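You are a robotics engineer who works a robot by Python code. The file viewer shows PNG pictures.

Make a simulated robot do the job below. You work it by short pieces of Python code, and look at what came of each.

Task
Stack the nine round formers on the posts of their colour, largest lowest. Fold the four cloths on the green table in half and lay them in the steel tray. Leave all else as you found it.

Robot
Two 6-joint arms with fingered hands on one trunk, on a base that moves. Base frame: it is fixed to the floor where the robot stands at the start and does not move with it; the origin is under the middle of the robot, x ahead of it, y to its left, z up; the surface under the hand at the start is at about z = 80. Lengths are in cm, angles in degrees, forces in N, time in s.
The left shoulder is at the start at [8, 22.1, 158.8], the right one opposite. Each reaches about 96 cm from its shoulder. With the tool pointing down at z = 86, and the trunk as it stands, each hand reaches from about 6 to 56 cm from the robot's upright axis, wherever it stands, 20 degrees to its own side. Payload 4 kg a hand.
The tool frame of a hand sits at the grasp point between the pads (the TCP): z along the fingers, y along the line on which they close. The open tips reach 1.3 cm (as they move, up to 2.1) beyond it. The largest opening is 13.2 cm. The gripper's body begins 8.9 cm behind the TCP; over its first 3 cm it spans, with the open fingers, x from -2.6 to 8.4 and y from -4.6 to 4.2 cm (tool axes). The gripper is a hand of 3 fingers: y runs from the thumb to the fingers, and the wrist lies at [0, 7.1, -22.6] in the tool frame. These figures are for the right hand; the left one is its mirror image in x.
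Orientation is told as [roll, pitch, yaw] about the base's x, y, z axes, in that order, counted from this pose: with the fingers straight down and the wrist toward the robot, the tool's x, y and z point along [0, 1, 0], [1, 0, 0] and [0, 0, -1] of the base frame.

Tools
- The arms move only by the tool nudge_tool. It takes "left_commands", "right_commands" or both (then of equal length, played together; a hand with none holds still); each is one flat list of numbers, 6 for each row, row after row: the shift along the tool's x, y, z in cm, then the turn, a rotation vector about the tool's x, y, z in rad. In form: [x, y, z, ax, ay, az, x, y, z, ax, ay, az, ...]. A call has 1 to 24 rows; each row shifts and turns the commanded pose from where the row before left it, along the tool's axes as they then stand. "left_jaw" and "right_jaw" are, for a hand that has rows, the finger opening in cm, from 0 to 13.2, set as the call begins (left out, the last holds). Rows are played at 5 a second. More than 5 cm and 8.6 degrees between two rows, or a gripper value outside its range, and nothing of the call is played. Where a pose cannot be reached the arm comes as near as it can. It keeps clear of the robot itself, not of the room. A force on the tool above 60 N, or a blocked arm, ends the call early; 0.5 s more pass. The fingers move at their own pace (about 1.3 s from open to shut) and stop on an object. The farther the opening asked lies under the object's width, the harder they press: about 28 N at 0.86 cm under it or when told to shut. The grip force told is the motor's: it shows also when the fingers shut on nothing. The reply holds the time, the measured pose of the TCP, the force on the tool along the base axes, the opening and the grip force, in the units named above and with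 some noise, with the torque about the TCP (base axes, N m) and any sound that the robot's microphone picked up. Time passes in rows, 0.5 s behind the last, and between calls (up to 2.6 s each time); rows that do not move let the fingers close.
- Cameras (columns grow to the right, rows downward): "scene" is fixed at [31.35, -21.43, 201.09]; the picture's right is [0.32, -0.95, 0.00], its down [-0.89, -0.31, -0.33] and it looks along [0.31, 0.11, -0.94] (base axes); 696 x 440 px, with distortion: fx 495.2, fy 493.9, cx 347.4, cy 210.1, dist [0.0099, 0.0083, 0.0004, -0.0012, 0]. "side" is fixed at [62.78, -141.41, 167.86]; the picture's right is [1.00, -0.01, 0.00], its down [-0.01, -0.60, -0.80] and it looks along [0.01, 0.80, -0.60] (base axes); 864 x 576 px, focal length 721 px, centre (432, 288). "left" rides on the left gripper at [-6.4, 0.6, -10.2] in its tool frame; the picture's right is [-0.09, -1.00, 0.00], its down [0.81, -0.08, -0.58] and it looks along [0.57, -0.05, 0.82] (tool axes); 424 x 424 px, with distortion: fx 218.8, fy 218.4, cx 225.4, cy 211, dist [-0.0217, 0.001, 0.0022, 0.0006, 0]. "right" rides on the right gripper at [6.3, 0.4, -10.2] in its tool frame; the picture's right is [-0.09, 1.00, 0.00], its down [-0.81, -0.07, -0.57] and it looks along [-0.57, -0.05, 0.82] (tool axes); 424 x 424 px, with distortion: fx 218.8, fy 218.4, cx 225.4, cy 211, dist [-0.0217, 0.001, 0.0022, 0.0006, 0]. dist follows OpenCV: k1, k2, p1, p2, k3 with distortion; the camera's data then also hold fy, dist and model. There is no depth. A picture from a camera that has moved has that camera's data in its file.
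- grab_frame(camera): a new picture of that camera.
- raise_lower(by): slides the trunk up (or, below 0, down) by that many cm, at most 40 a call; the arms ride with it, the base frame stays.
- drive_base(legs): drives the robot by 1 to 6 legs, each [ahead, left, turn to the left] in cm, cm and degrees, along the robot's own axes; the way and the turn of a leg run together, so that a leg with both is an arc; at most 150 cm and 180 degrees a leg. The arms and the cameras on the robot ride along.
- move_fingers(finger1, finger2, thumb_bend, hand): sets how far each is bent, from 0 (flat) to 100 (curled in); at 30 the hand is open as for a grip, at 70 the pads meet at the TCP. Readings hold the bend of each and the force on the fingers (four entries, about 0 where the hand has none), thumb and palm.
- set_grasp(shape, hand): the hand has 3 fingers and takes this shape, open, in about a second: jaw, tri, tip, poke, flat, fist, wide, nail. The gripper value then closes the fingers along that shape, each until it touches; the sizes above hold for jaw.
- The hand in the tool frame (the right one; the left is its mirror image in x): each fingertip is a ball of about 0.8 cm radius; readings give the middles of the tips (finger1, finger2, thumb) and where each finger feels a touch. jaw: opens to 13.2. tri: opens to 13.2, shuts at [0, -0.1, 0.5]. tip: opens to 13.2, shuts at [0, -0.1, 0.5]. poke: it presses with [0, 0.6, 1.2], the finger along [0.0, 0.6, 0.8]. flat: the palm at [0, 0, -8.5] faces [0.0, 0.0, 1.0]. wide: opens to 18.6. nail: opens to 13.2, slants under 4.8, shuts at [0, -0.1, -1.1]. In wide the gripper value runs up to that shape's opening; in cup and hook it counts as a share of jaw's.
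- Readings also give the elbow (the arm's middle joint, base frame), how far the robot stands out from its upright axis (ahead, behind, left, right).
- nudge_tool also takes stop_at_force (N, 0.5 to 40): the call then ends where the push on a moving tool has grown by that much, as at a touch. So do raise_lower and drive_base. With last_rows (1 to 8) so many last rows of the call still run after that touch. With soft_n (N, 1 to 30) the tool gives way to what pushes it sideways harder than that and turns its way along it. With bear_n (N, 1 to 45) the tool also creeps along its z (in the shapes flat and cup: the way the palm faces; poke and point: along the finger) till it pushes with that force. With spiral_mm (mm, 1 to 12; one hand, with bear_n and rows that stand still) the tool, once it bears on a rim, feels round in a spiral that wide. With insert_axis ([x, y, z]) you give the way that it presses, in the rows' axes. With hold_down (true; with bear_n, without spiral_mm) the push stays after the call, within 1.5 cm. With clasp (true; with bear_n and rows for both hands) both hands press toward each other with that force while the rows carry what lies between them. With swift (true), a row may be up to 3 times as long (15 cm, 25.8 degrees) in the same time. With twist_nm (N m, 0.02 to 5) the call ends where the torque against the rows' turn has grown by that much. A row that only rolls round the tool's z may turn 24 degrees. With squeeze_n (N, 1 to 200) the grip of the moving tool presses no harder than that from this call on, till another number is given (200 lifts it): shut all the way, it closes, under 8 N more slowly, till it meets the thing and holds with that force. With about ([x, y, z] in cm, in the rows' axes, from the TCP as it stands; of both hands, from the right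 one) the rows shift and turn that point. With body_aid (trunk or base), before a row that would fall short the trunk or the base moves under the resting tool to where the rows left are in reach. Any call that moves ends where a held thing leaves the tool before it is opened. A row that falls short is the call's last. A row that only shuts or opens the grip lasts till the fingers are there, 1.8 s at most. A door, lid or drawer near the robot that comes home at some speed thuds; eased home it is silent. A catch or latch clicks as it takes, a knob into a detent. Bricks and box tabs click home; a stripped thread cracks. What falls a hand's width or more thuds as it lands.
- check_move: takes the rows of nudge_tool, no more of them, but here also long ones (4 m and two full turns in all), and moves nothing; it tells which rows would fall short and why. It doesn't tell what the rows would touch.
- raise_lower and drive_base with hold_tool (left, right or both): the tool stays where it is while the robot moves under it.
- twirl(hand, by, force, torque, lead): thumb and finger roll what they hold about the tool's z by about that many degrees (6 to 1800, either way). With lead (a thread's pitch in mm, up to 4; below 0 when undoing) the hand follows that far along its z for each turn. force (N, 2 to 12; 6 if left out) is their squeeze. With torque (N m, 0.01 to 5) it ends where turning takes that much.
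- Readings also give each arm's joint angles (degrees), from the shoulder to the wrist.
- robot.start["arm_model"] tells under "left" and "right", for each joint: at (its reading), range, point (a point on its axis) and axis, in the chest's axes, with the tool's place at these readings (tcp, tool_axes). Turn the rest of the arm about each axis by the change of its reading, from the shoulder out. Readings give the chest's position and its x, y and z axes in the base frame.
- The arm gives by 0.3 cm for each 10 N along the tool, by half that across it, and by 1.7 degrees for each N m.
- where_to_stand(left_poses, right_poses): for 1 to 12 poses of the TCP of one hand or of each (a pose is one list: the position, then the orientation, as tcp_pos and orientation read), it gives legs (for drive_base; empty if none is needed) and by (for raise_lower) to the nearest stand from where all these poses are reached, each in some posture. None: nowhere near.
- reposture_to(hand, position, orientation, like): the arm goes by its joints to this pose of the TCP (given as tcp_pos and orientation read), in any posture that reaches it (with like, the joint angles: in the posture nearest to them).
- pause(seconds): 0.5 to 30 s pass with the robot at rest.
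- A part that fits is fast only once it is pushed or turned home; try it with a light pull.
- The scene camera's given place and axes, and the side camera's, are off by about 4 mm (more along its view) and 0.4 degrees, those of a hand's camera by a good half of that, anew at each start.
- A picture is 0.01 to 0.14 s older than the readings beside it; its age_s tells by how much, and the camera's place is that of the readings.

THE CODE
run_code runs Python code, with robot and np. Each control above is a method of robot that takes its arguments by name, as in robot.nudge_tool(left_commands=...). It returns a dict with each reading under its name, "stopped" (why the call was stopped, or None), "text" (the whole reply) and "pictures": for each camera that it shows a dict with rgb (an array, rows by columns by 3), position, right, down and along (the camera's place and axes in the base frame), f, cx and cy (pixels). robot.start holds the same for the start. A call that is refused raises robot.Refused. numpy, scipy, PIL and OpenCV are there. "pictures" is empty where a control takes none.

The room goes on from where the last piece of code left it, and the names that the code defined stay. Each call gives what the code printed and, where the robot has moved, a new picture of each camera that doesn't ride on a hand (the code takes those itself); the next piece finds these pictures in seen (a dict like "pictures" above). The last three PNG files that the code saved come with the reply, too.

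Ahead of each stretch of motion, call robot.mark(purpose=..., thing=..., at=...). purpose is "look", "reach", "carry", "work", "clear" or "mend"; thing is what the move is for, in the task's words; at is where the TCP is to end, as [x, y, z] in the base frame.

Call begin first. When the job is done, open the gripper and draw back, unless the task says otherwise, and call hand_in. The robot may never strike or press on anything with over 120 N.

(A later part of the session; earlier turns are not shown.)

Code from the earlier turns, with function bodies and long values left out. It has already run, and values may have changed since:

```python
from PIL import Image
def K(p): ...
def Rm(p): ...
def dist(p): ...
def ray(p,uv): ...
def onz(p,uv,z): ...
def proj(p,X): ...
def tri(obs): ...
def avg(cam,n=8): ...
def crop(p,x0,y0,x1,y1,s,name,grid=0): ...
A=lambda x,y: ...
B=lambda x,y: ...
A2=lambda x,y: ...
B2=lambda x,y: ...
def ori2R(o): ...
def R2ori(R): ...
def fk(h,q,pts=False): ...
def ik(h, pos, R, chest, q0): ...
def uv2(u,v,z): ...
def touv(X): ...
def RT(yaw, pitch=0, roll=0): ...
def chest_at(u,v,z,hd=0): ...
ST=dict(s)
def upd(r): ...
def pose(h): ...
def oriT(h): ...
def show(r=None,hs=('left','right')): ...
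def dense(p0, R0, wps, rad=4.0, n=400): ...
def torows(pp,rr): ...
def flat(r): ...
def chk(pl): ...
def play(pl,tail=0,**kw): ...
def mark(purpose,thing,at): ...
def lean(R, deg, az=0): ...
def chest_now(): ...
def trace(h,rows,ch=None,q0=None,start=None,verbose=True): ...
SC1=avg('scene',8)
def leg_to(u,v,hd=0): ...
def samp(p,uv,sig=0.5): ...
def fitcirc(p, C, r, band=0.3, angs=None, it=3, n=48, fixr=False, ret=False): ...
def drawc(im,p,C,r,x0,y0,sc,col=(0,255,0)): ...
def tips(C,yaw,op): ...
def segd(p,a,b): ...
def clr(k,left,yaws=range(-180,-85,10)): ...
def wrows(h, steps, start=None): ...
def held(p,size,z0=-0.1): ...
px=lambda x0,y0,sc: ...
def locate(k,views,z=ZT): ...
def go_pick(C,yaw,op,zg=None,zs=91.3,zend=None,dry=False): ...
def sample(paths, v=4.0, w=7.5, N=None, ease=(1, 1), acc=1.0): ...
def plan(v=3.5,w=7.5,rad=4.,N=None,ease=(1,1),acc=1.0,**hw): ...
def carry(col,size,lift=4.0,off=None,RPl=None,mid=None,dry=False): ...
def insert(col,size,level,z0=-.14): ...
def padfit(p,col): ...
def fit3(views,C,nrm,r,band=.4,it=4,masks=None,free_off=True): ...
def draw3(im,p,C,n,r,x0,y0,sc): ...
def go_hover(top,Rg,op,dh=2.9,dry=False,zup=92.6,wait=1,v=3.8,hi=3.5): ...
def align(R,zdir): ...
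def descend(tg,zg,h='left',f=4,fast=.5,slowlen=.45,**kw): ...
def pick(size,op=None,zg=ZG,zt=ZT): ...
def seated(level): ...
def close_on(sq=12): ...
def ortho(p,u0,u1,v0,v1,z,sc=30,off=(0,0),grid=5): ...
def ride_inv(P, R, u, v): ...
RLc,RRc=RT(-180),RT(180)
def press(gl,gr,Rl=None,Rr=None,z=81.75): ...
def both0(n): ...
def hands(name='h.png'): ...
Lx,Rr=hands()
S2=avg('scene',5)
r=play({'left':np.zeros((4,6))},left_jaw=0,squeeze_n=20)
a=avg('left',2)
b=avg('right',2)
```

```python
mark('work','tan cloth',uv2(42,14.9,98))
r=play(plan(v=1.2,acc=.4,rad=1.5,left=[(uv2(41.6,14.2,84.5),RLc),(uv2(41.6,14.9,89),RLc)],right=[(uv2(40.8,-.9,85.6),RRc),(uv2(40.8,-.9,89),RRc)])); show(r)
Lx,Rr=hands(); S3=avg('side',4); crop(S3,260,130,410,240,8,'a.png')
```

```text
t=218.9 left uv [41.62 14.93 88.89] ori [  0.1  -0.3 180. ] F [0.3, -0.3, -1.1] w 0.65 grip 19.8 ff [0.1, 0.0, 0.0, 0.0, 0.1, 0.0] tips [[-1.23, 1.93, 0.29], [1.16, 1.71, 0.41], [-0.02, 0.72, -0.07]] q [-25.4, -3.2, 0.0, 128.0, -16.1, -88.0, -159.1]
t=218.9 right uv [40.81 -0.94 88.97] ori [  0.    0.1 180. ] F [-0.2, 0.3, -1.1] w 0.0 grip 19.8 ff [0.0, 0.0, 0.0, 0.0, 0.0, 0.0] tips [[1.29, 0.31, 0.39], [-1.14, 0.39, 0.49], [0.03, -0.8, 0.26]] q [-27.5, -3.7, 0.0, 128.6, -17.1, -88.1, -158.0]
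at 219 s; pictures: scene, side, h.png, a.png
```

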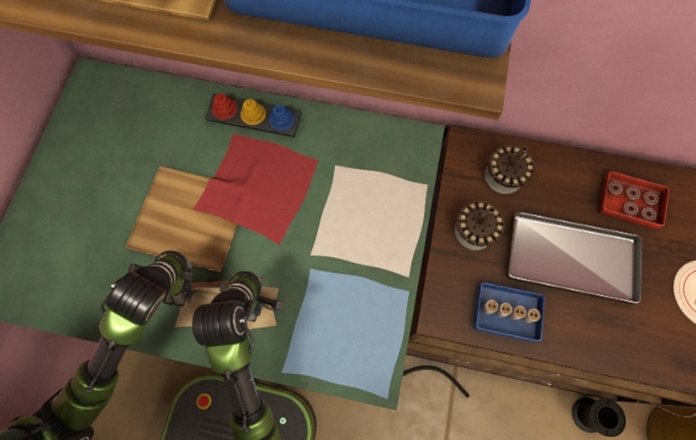

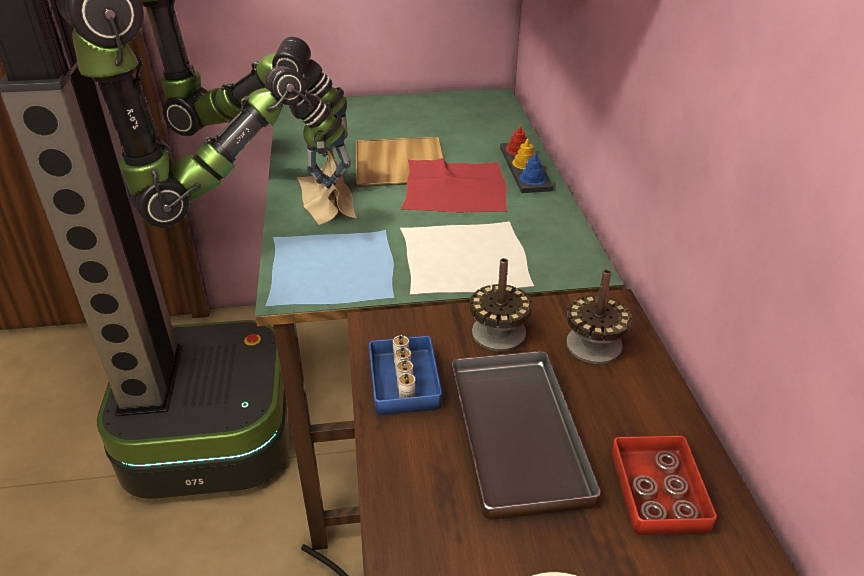

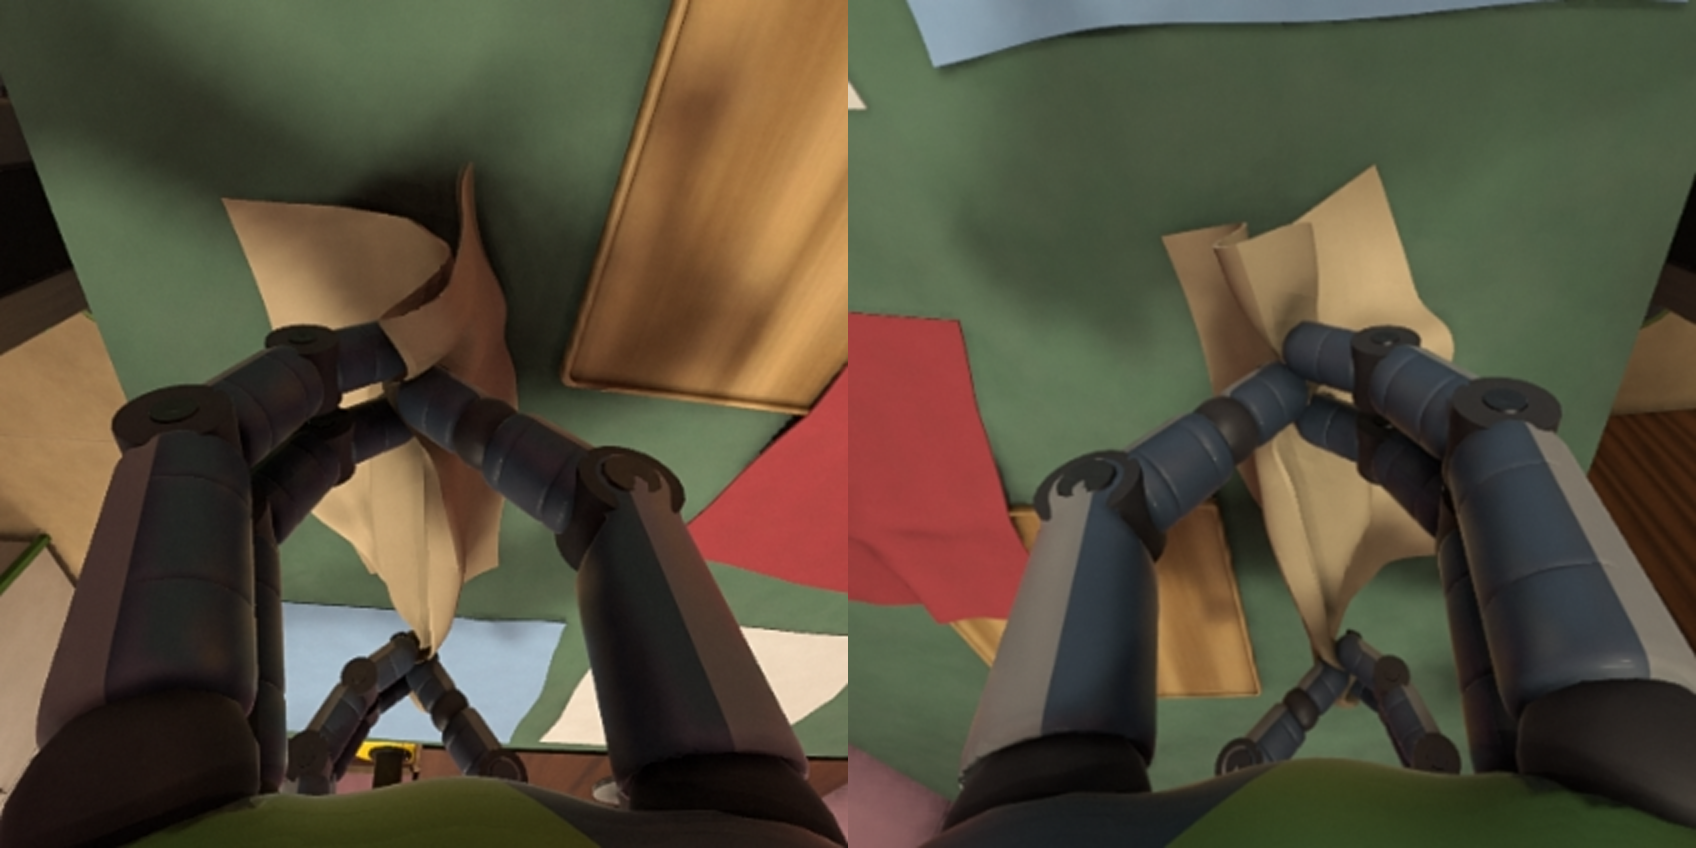

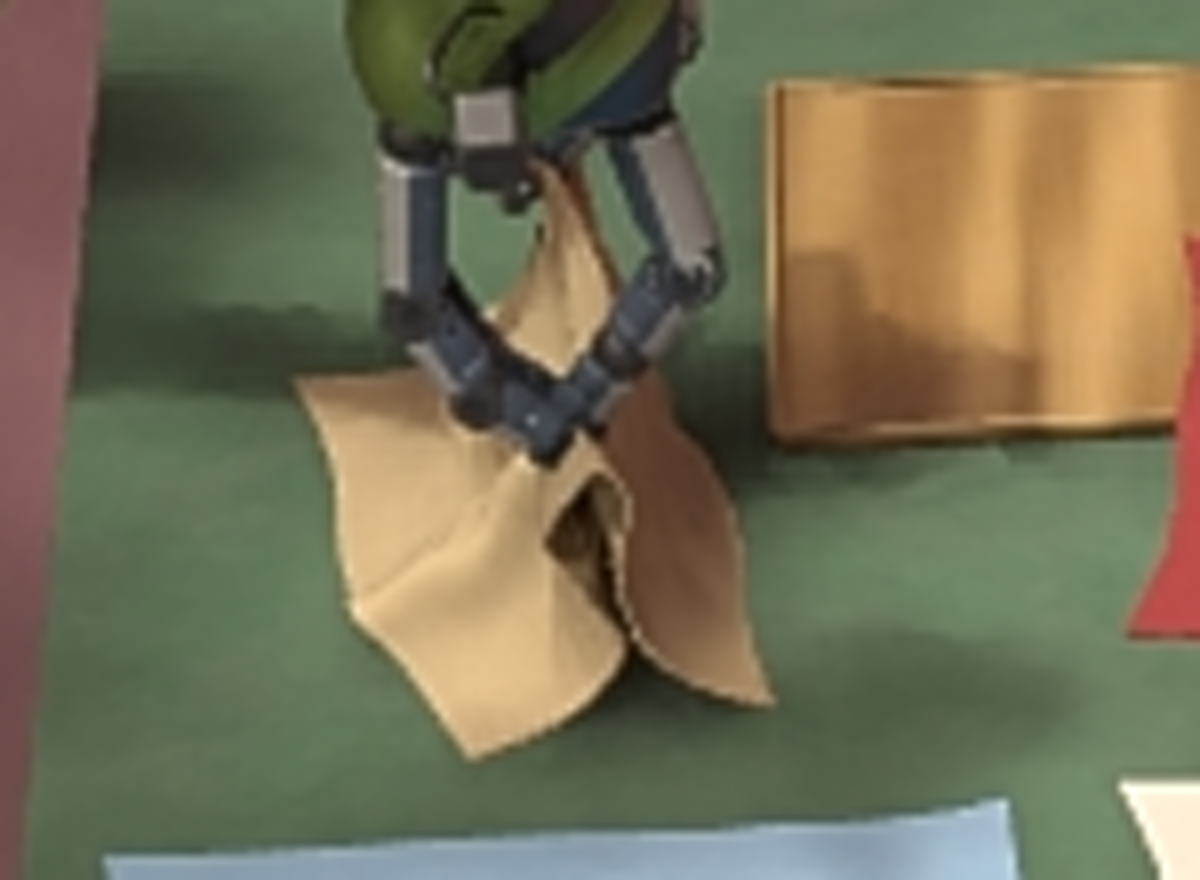

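```python
import inspect
sc = avg('scene',3); sd = avg('side',3)
from PIL import Image
Image.fromarray(sc['rgb'].astype(np.uint8)).resize((1392,880),Image.LANCZOS).save('sc.png')
Image.fromarray(sd['rgb'].astype(np.uint8)).resize((1296,864),Image.LANCZOS).save('sd.png')
hp = hands('h.png')
print(ST.keys())
```

```text
dict_keys(['stopped', 'text', 'time_s', 'left_tcp_pos', 'left_orientation', 'left_force', 'left_wrist_torque', 'left_width', 'left_finger_force', 'left_shape', 'left_bend', 'left_finger forces', 'left_fingertips', 'left_joint angles', 'left_elbow', 'right_tcp_pos', 'right_orientation', 'right_force', 'right_wrist_torque', 'right_width', 'right_finger_force', 'right_shape', 'right_bend', 'right_finger forces', 'right_fingertips', 'right_joint angles', 'right_elbow', 'trunk travel left (down, up)', 'robot x, y, heading', 'stands out', 'chest position', 'chest axes', 'pictures', 'arm_model', "left joints allow a turn about the tool's z of", "right joints allow a turn about the tool's z of", 'a touch in row 11; it went on from row 14', 'left_mean force', 'left_touch', 'right_mean force', 'stopped in row 16 (left hand)', 'stopped in row 8 (right hand)', 'right_still pressing with', 'stopped in row 8 (left hand)'])
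at 219 s; pictures: sc.png, sd.png, h.png
```

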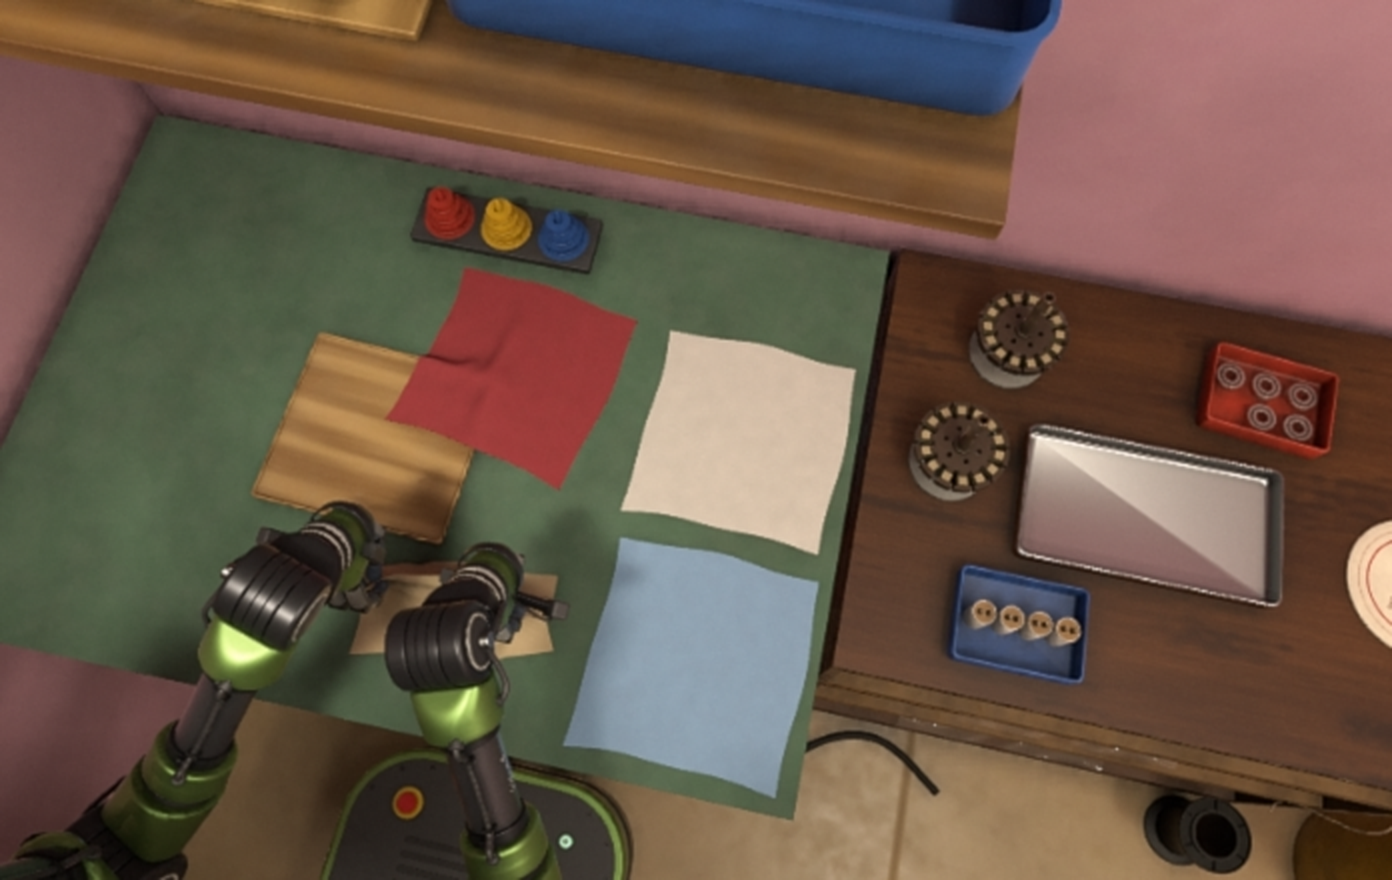

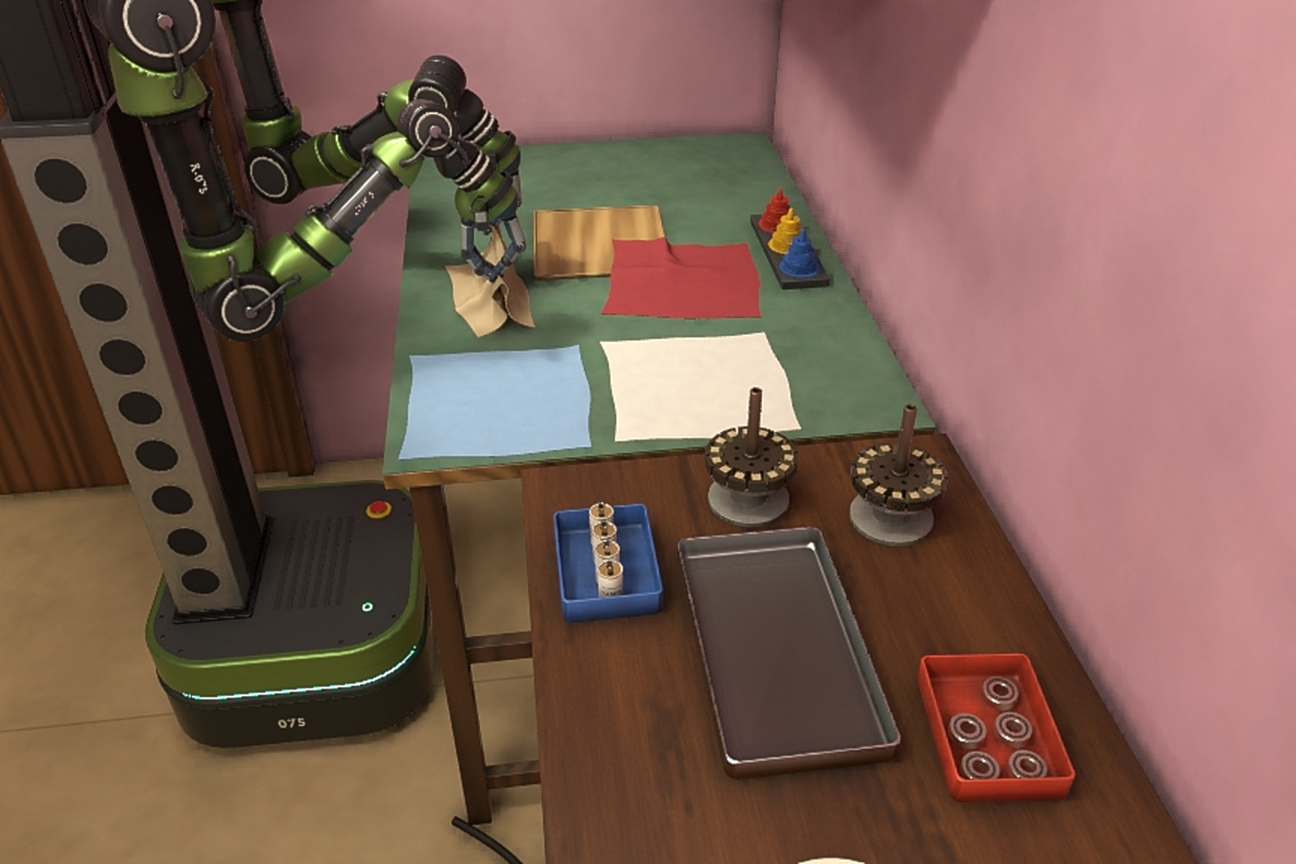

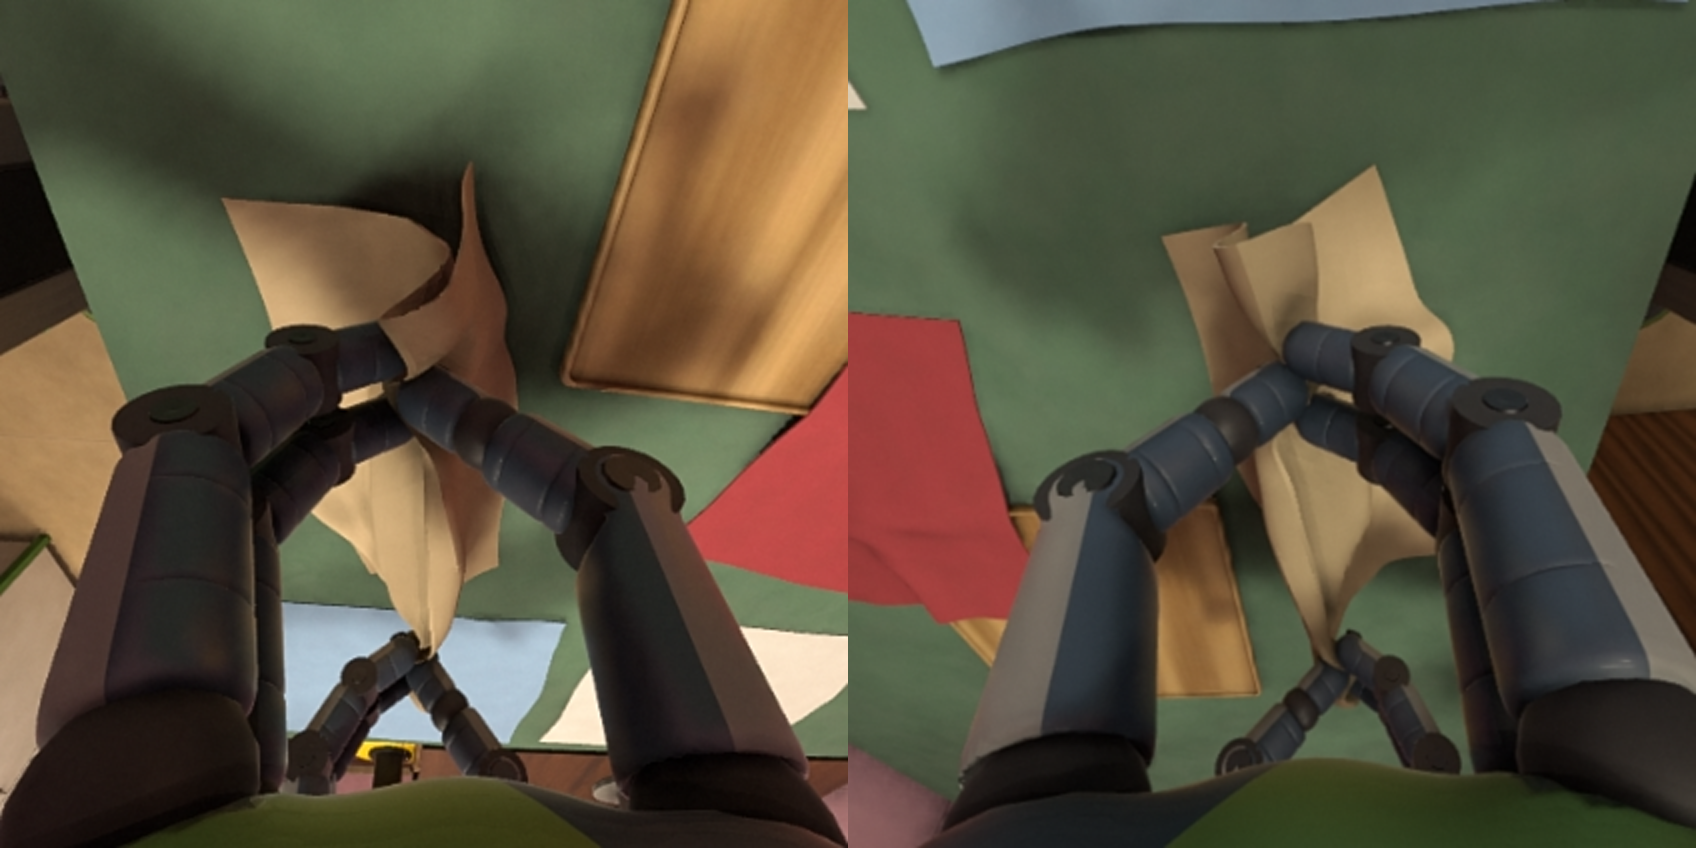

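```python
pl_,Rl_=pose('left'); pr_,Rr_=pose('right')
print(touv(pl_),touv(pr_))
RLn=lean(RLc,20); RRn=lean(RRc,20)
pl=plan(v=3.0,left=[(uv2(42,14.9,94),None),(uv2(48.6,14.9,101),RLn)],right=[(uv2(41.2,-0.95,94),None),(uv2(48,-0.95,101),RRn)])
print(len(pl['left_commands'])//6 if 'left_commands' in pl else pl.keys())
print(chk(pl))
```

```text
[41.62 14.93 88.89] [40.81 -0.94 88.97]
dict_keys(['left', 'right'])
8 rows: every row is in reach
left fingertips at the last pose, as now bent (base frame): [[44.6, 21.5, 100.1], [45.2, 19.1, 100.1], [45.8, 20.4, 100.9]]
right fingertips at the last pose, as now bent (base frame): [[47.9, 3.5, 100.5], [47.5, 5.9, 100.4], [48.7, 4.8, 101.0]]
{'stopped': None, 'text': 'every row is in reach\nleft fingertips at the last pose, as now bent (base frame): [[44.6, 21.5, 100.1], [45.2, 19.1, 100.1], [45.8, 20.4, 100.9]]\nright fingertips at the last pose, as now bent (base frame): [[47.9, 3.5, 100.5], [47.5, 5.9, 100.4], [48.7, 4.8, 101.0]]', 'every row is in reach': '', 'left fingertips at the last pose, as now bent (base frame)': [[44.6, 21.5, 100.1], [45.2, 19.1, 100.1], [45.8, 20.4, 100.9]], 'right fingertips at the last pose, as now bent (base frame)': [[47.9, 3.5, 100.5], [47.5, 5.9, 100.4], [48.7, 4.8, 101.0]], 'pictures': {}}
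at 219 s; pictures: scene, side
```

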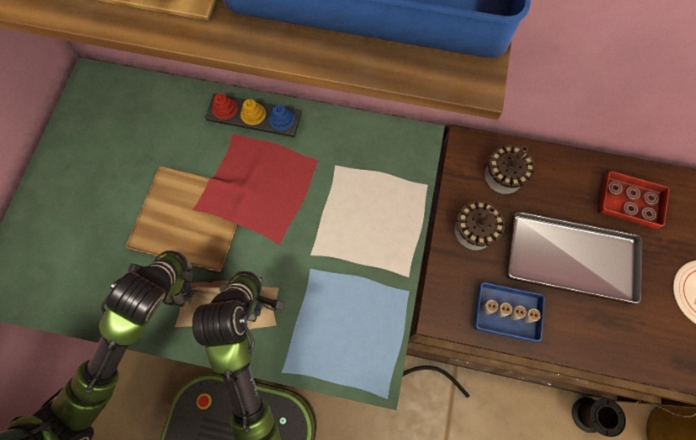

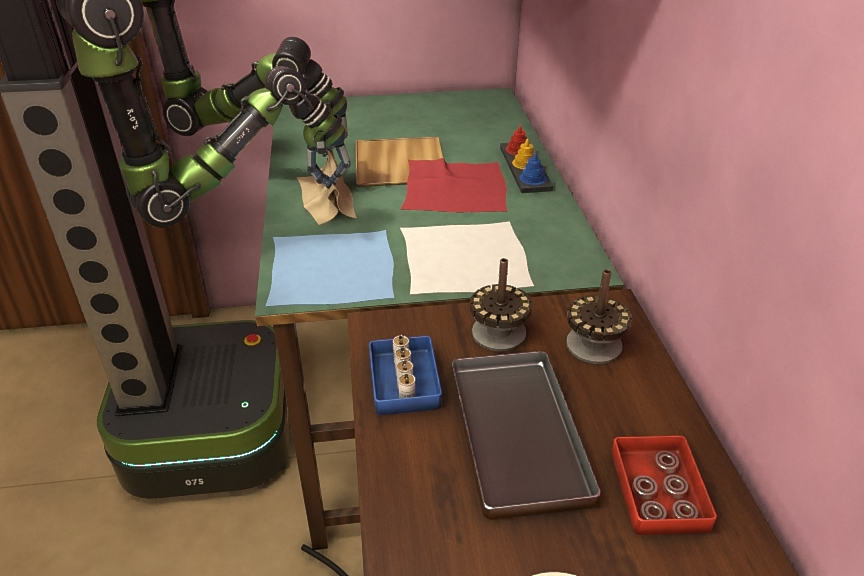

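```python
mark('carry','tan cloth',uv2(48.3,7,101))
r=play(pl); show(r)
import time
sd=avg('side',3); sc=avg('scene',3)
crop(sd,260,90,420,250,6,'sd.png')
crop(sc,120,190,320,360,5,'sc.png')
hp=hands('h.png')
```

```text
t=221.4 left uv [ 48.59  14.87 101.11] ori [  0.1  20.2 180. ] F [0.7, -0.5, -0.4] w 0.65 grip 20.0 ff [0.0, 0.0, 0.0, 0.0, 0.1, 0.0] tips [[-1.23, 1.93, 0.29], [1.16, 1.71, 0.41], [-0.02, 0.72, -0.07]] q [-25.9, 4.9, 0.0, 136.0, -22.7, -83.9, -163.6]
t=221.4 right uv [ 48.07  -0.9  101.  ] ori [   0.    19.6 -179.9] F [-0.6, -0.9, -0.2] w 0.0 grip 20.1 ff [0.0, 0.0, 0.1, 0.1, 0.1, 0.1] tips [[1.29, 0.31, 0.39], [-1.14, 0.39, 0.49], [0.03, -0.8, 0.26]] q [-27.4, 5.2, 0.0, 135.7, -23.1, -84.6, -163.3]
at 222 s; pictures: scene, side, sd.png, sc.png, h.png
```

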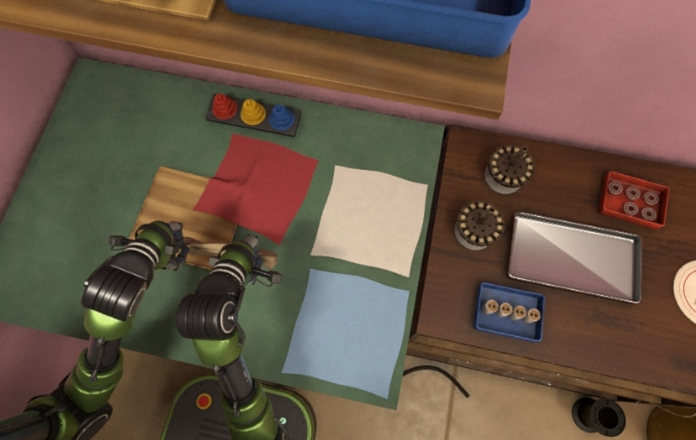

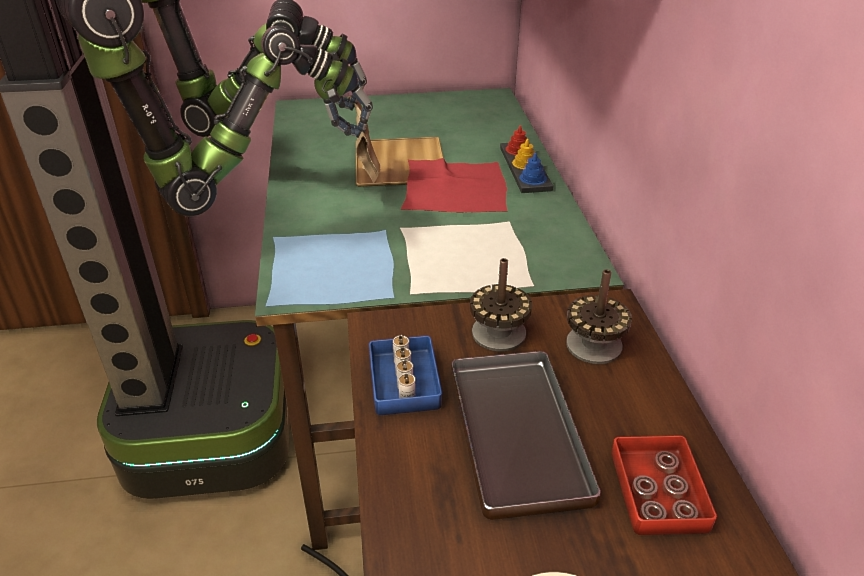

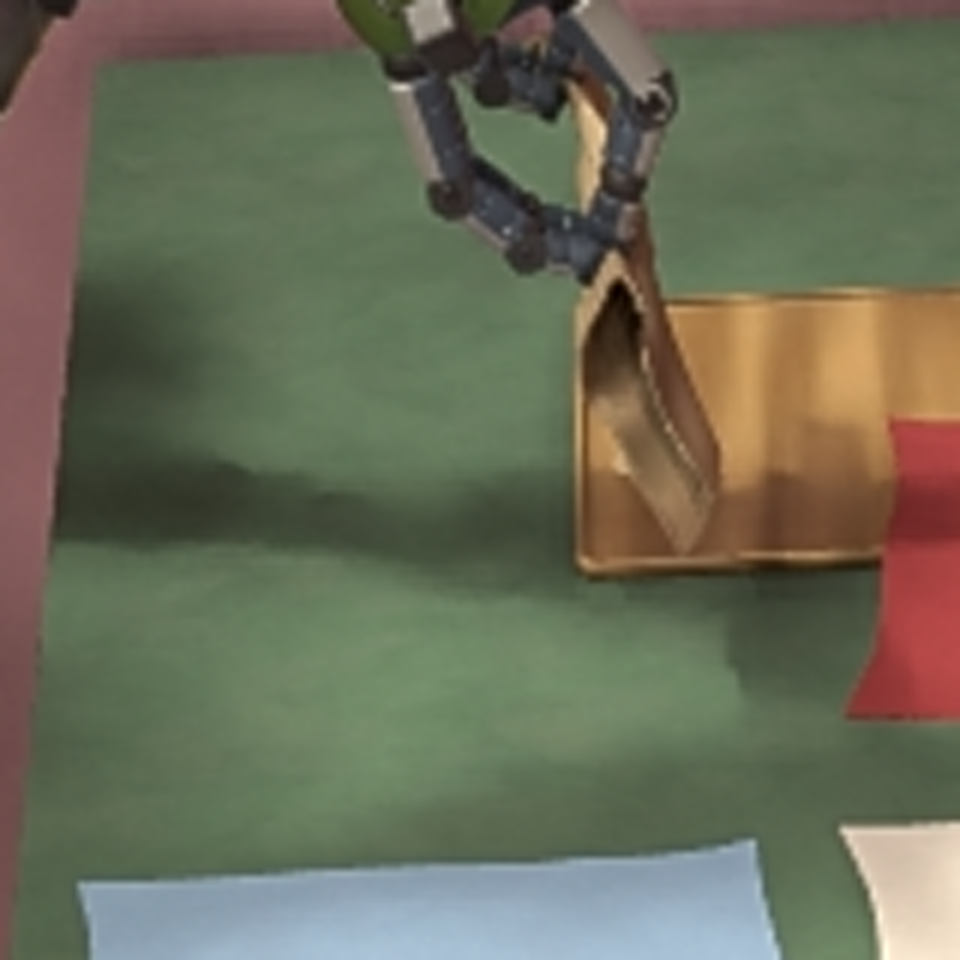

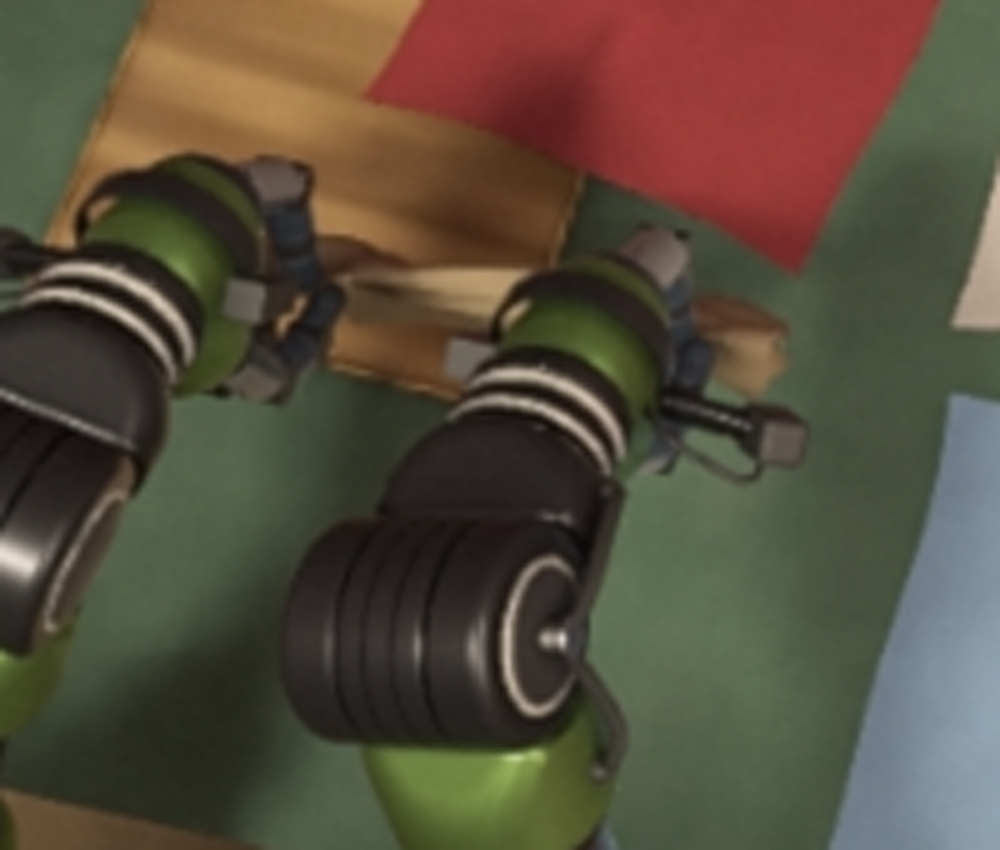

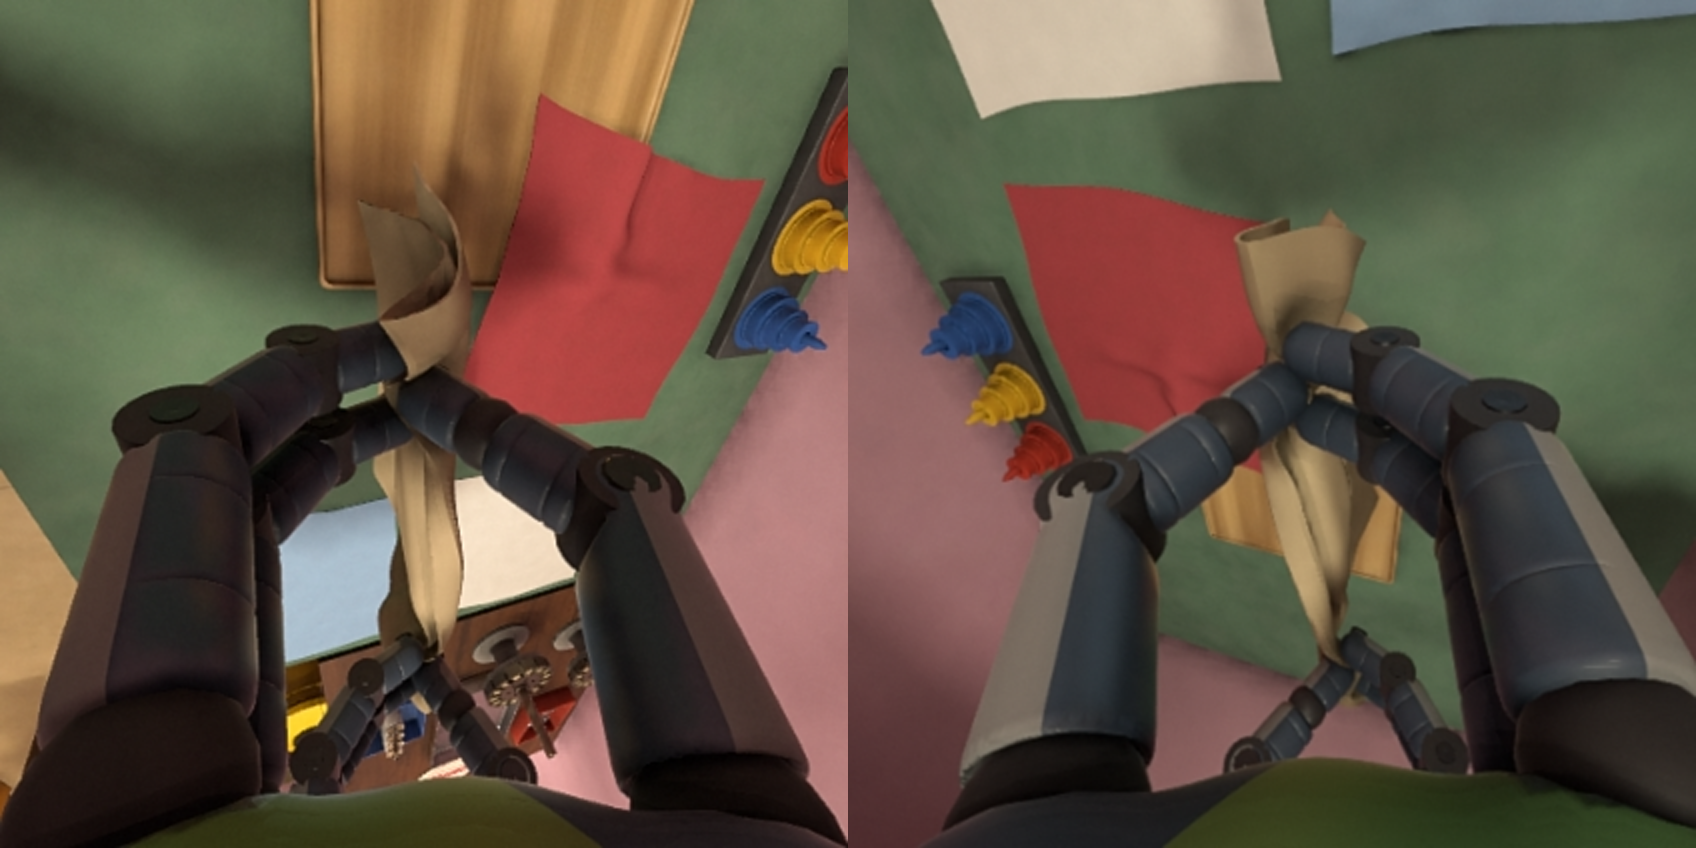

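```python
print(type(hp))
L,Rr=hp if isinstance(hp,(list,tuple)) else (hp['left'],hp['right'])
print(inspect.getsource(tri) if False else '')
sd=avg('side',8); sc=avg('scene',8); L=avg('left',4); Rr=avg('right',4)
crop(sd,340,100,400,195,10,'sd.png',grid=10)
crop(L,160,60,260,200,7,'l.png',grid=10)
crop(Rr,180,85,280,200,8,'r.png',grid=10)
```

```text
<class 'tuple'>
at 222 s; pictures: sd.png, l.png, r.png
```

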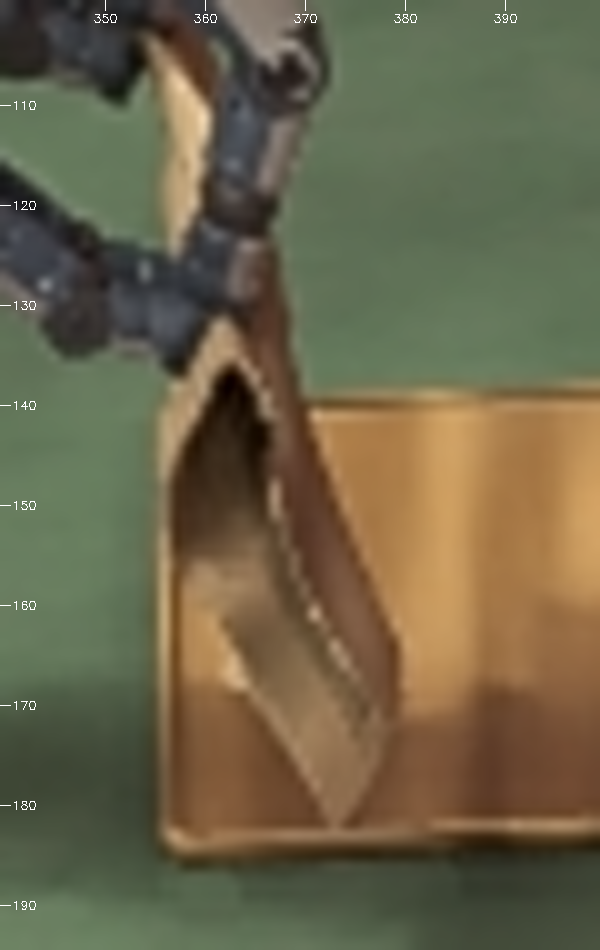

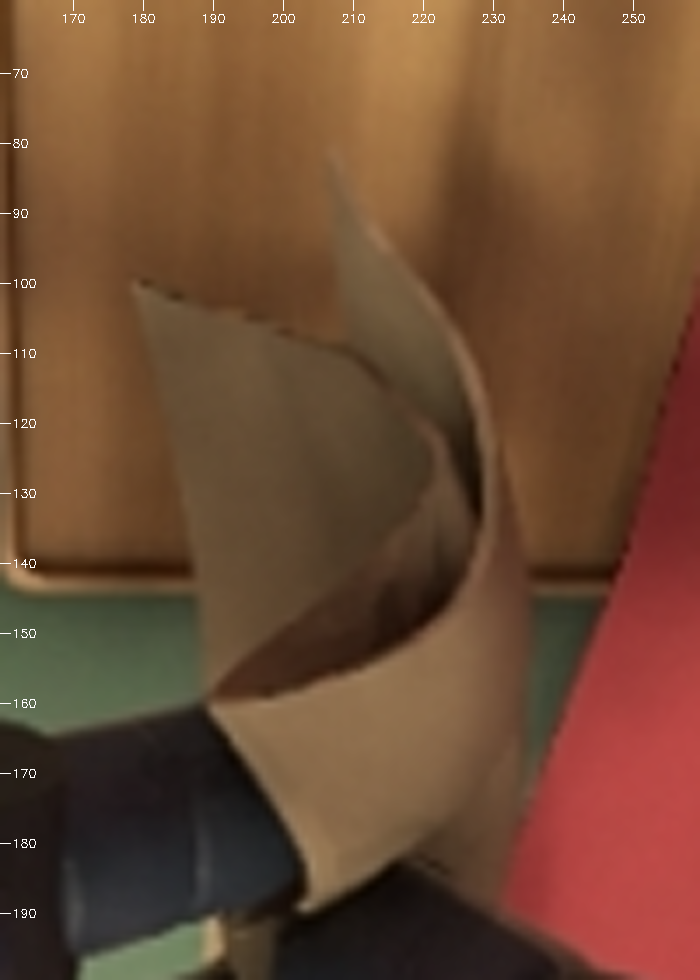

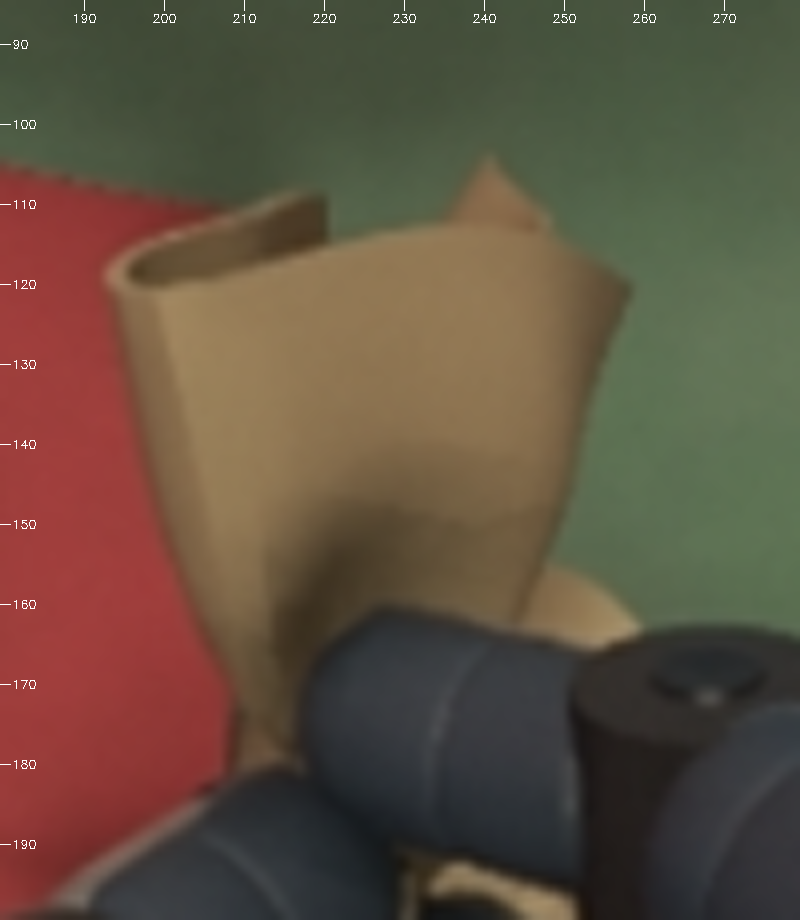

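```python
def t3(obs):
    o=tri(obs)
    X=o[0] if isinstance(o,tuple) else o
    return np.round(touv(X),1), [np.round(np.array(proj(p,X)).ravel()-np.array(q),1) for p,q in obs]
print('NR',t3([(sd,(373.3,182.3)),(Rr,(240.7,103.7))]))
print('NR',t3([(sd,(373.3,182.3)),(Rr,(240.7,103.7)),(sc,(273,269))]))
print('FR',t3([(sd,(377.5,173)),(Rr,(220.5,108.5))]))
print('FR',t3([(sd,(379.5,168)),(Rr,(220.5,108.5))]))
for nm,px in [('NL',(178.7,100)),('FL',(206.7,80.5))]:
    for z in (86,88,90,92):
        X=onz(L,px,z); X=np.array(X).ravel(); 
        if len(X)==2: X=np.r_[X,z]
        print(nm,z,np.round(touv(X),1),np.round(proj(sd,X),1),np.round(proj(sc,X),1),np.round(proj(Rr,X),1))
crop(sc,160,225,290,285,9,'sc.png',grid=10)
```

```text
NR (array([51.1, -3.6, 88.7]), [array([-0.8,  0.3]), array([-1.8,  0.4])])
NR (array([50.5, -3.2, 88.5]), [array([-3.4,  0.5]), array([4.9, 4. ]), array([ 2.8, -4.8])])
FR (array([52.2, -3.7, 91. ]), [array([-0.5,  0.2]), array([-1.2,  0.4])])
FR (array([52.2, -3.8, 92.1]), [array([-2.3,  1.2]), array([-6.5,  1.9])])
NL 86 [48.8 17.4 86. ] [358.9 152. ] [191.4 255.3] [265.1 247.6]
NL 88 [48.5 17.7 88. ] [356.9 144.2] [187.1 254.4] [264.8 258.8]
NL 90 [48.1 18.  90. ] [354.9 136.3] [182.6 253.4] [264.4 271.1]
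NL 92 [47.8 18.4 92. ] [352.9 128.3] [178.  252.4] [264.  284.6]
FL 86 [51.7 19.3 86. ] [369.8 148. ] [187.5 242.4] [247.8 252.8]
FL 88 [51.1 19.5 88. ] [367.  140.6] [183.5 242.3] [248.1 263.2]
FL 90 [50.5 19.6 90. ] [364.2 133. ] [179.3 242.3] [248.5 274.7]
FL 92 [49.9 19.8 92. ] [361.3 125.4] [175.  242.2] [249.  287.3]
at 222 s; pictures: sc.png
```

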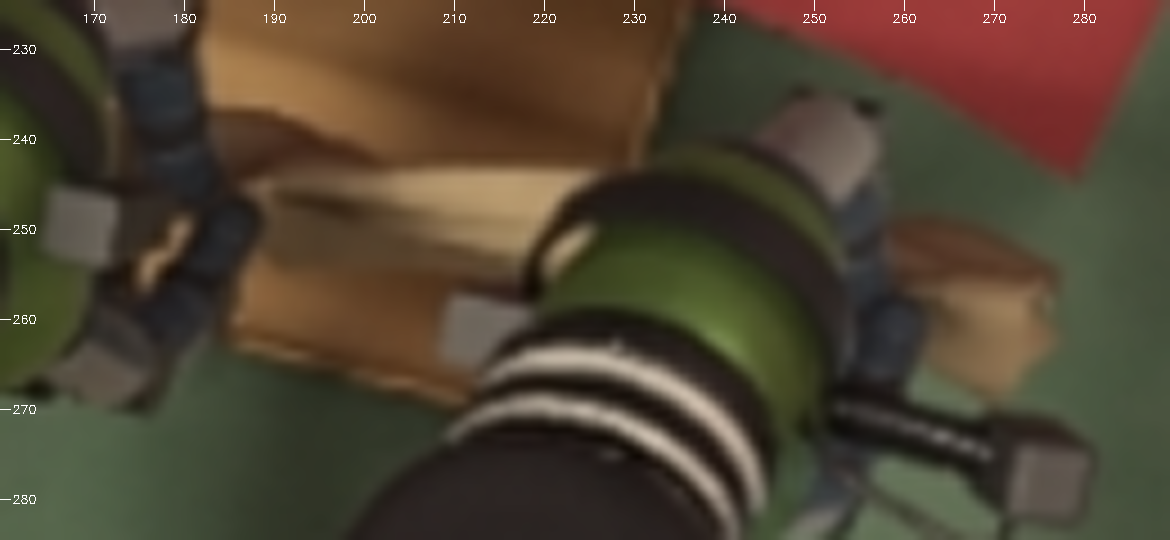

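```python
for z in (85,86,87,88,89,90):
    X=np.array(onz(sd,(362.5,168.5),z)).ravel()
    if len(X)==2: X=np.r_[X,z]
    print(z,np.round(touv(X),1),np.round(proj(Rr,X),1),np.round(proj(L,X),1),np.round(proj(sc,X),1))
crop(sd,360,325,460,420,9,'sd.png',grid=10)
crop(sc,465,270,560,350,10,'sc.png',grid=10)
```

```text
85 [49.3 10.5 85. ] [263.9 207. ] [182.4 160.3] [221.  260.4]
86 [49.3  8.6 86. ] [262.8 199.4] [183.9 178. ] [227.6 261.2]
87 [49.2  6.7 87. ] [261.6 190.7] [185.4 195.3] [234.4 262. ]
88 [49.2  4.8 88. ] [260.2 180.8] [186.8 212.1] [241.4 262.9]
89 [49.1  2.9 89. ] [258.6 169.3] [188.3 228.7] [248.4 263.8]
90 [49.1  0.9 90. ] [256.7 155.8] [189.7 244.8] [255.6 264.7]
at 222 s; pictures: sd.png, sc.png
```

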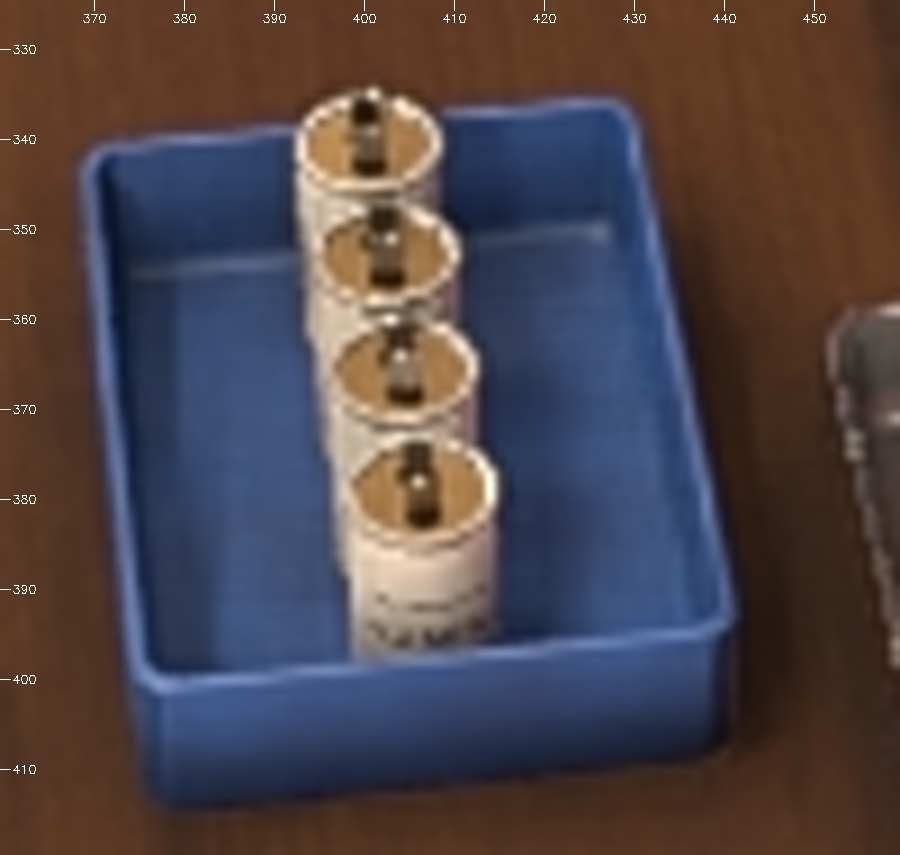

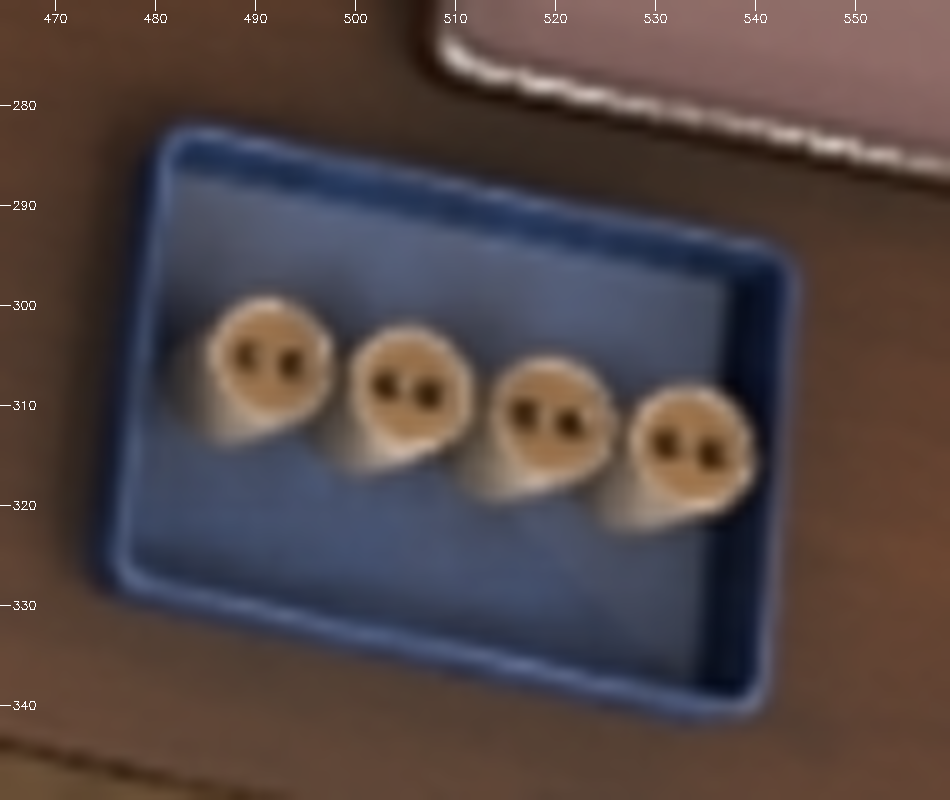

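```python
mark('carry','tan cloth',uv2(57,-73,105))
pl=plan(v=3.0,left=[(uv2(57.6,14.9,105),lean(RLc,25))],right=[(uv2(57,-0.95,105),lean(RRc,25))])
c=robot.check_move(left_commands=list(np.ravel(pl['left'])),right_commands=list(np.ravel(pl['right'])))
print(c['text'][:200])
if 'every row is in reach' in c['text']:
    r=play(pl); 
    leg=leg_to(-3,-73.2); print(leg)
    r=robot.drive_base(legs=[leg]); upd(r); show(r); print(r['robot x, y, heading'], r['stopped'])
    sd=avg('side',4); sc=avg('scene',4)
    hp=hands('h.png')
```

```text
every row is in reach
left fingertips at the last pose, as now bent (base frame): [[53.6, 22.5, 103.8], [54.2, 20.2, 103.9], [54.7, 21.5, 104.7]]
right fingertips at the last pose, as now bent (base f
[-0.45, -79.87, 0.5]
t=228.1 left uv [ 56.71 -64.23 104.93] ori [ -0.1  25.  179.9] F [0.6, -0.7, -1.0] w 0.65 grip 20.0 ff [0.0, 0.1, 0.0, 0.0, 0.1, 0.0] tips [[-1.23, 1.93, 0.29], [1.16, 1.71, 0.41], [-0.02, 0.72, -0.07]] q [-21.1, 16.4, 0.0, 125.6, -19.9, -79.1, -166.8]
t=228.1 right uv [ 56.07 -80.05 105.01] ori [ -0.1  25.  179.7] F [-0.9, -0.6, -0.2] w 0.0 grip 19.9 ff [0.1, 0.1, 0.0, 0.1, 0.0, 0.0] tips [[1.29, 0.31, 0.39], [-1.14, 0.39, 0.49], [-0.01, -0.76, 0.29]] q [-22.5, 16.3, 0.0, 125.9, -20.4, -79.4, -166.2]
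[5.06, -72.31, 5.9] None
at 229 s; pictures: scene, side, h.png
```

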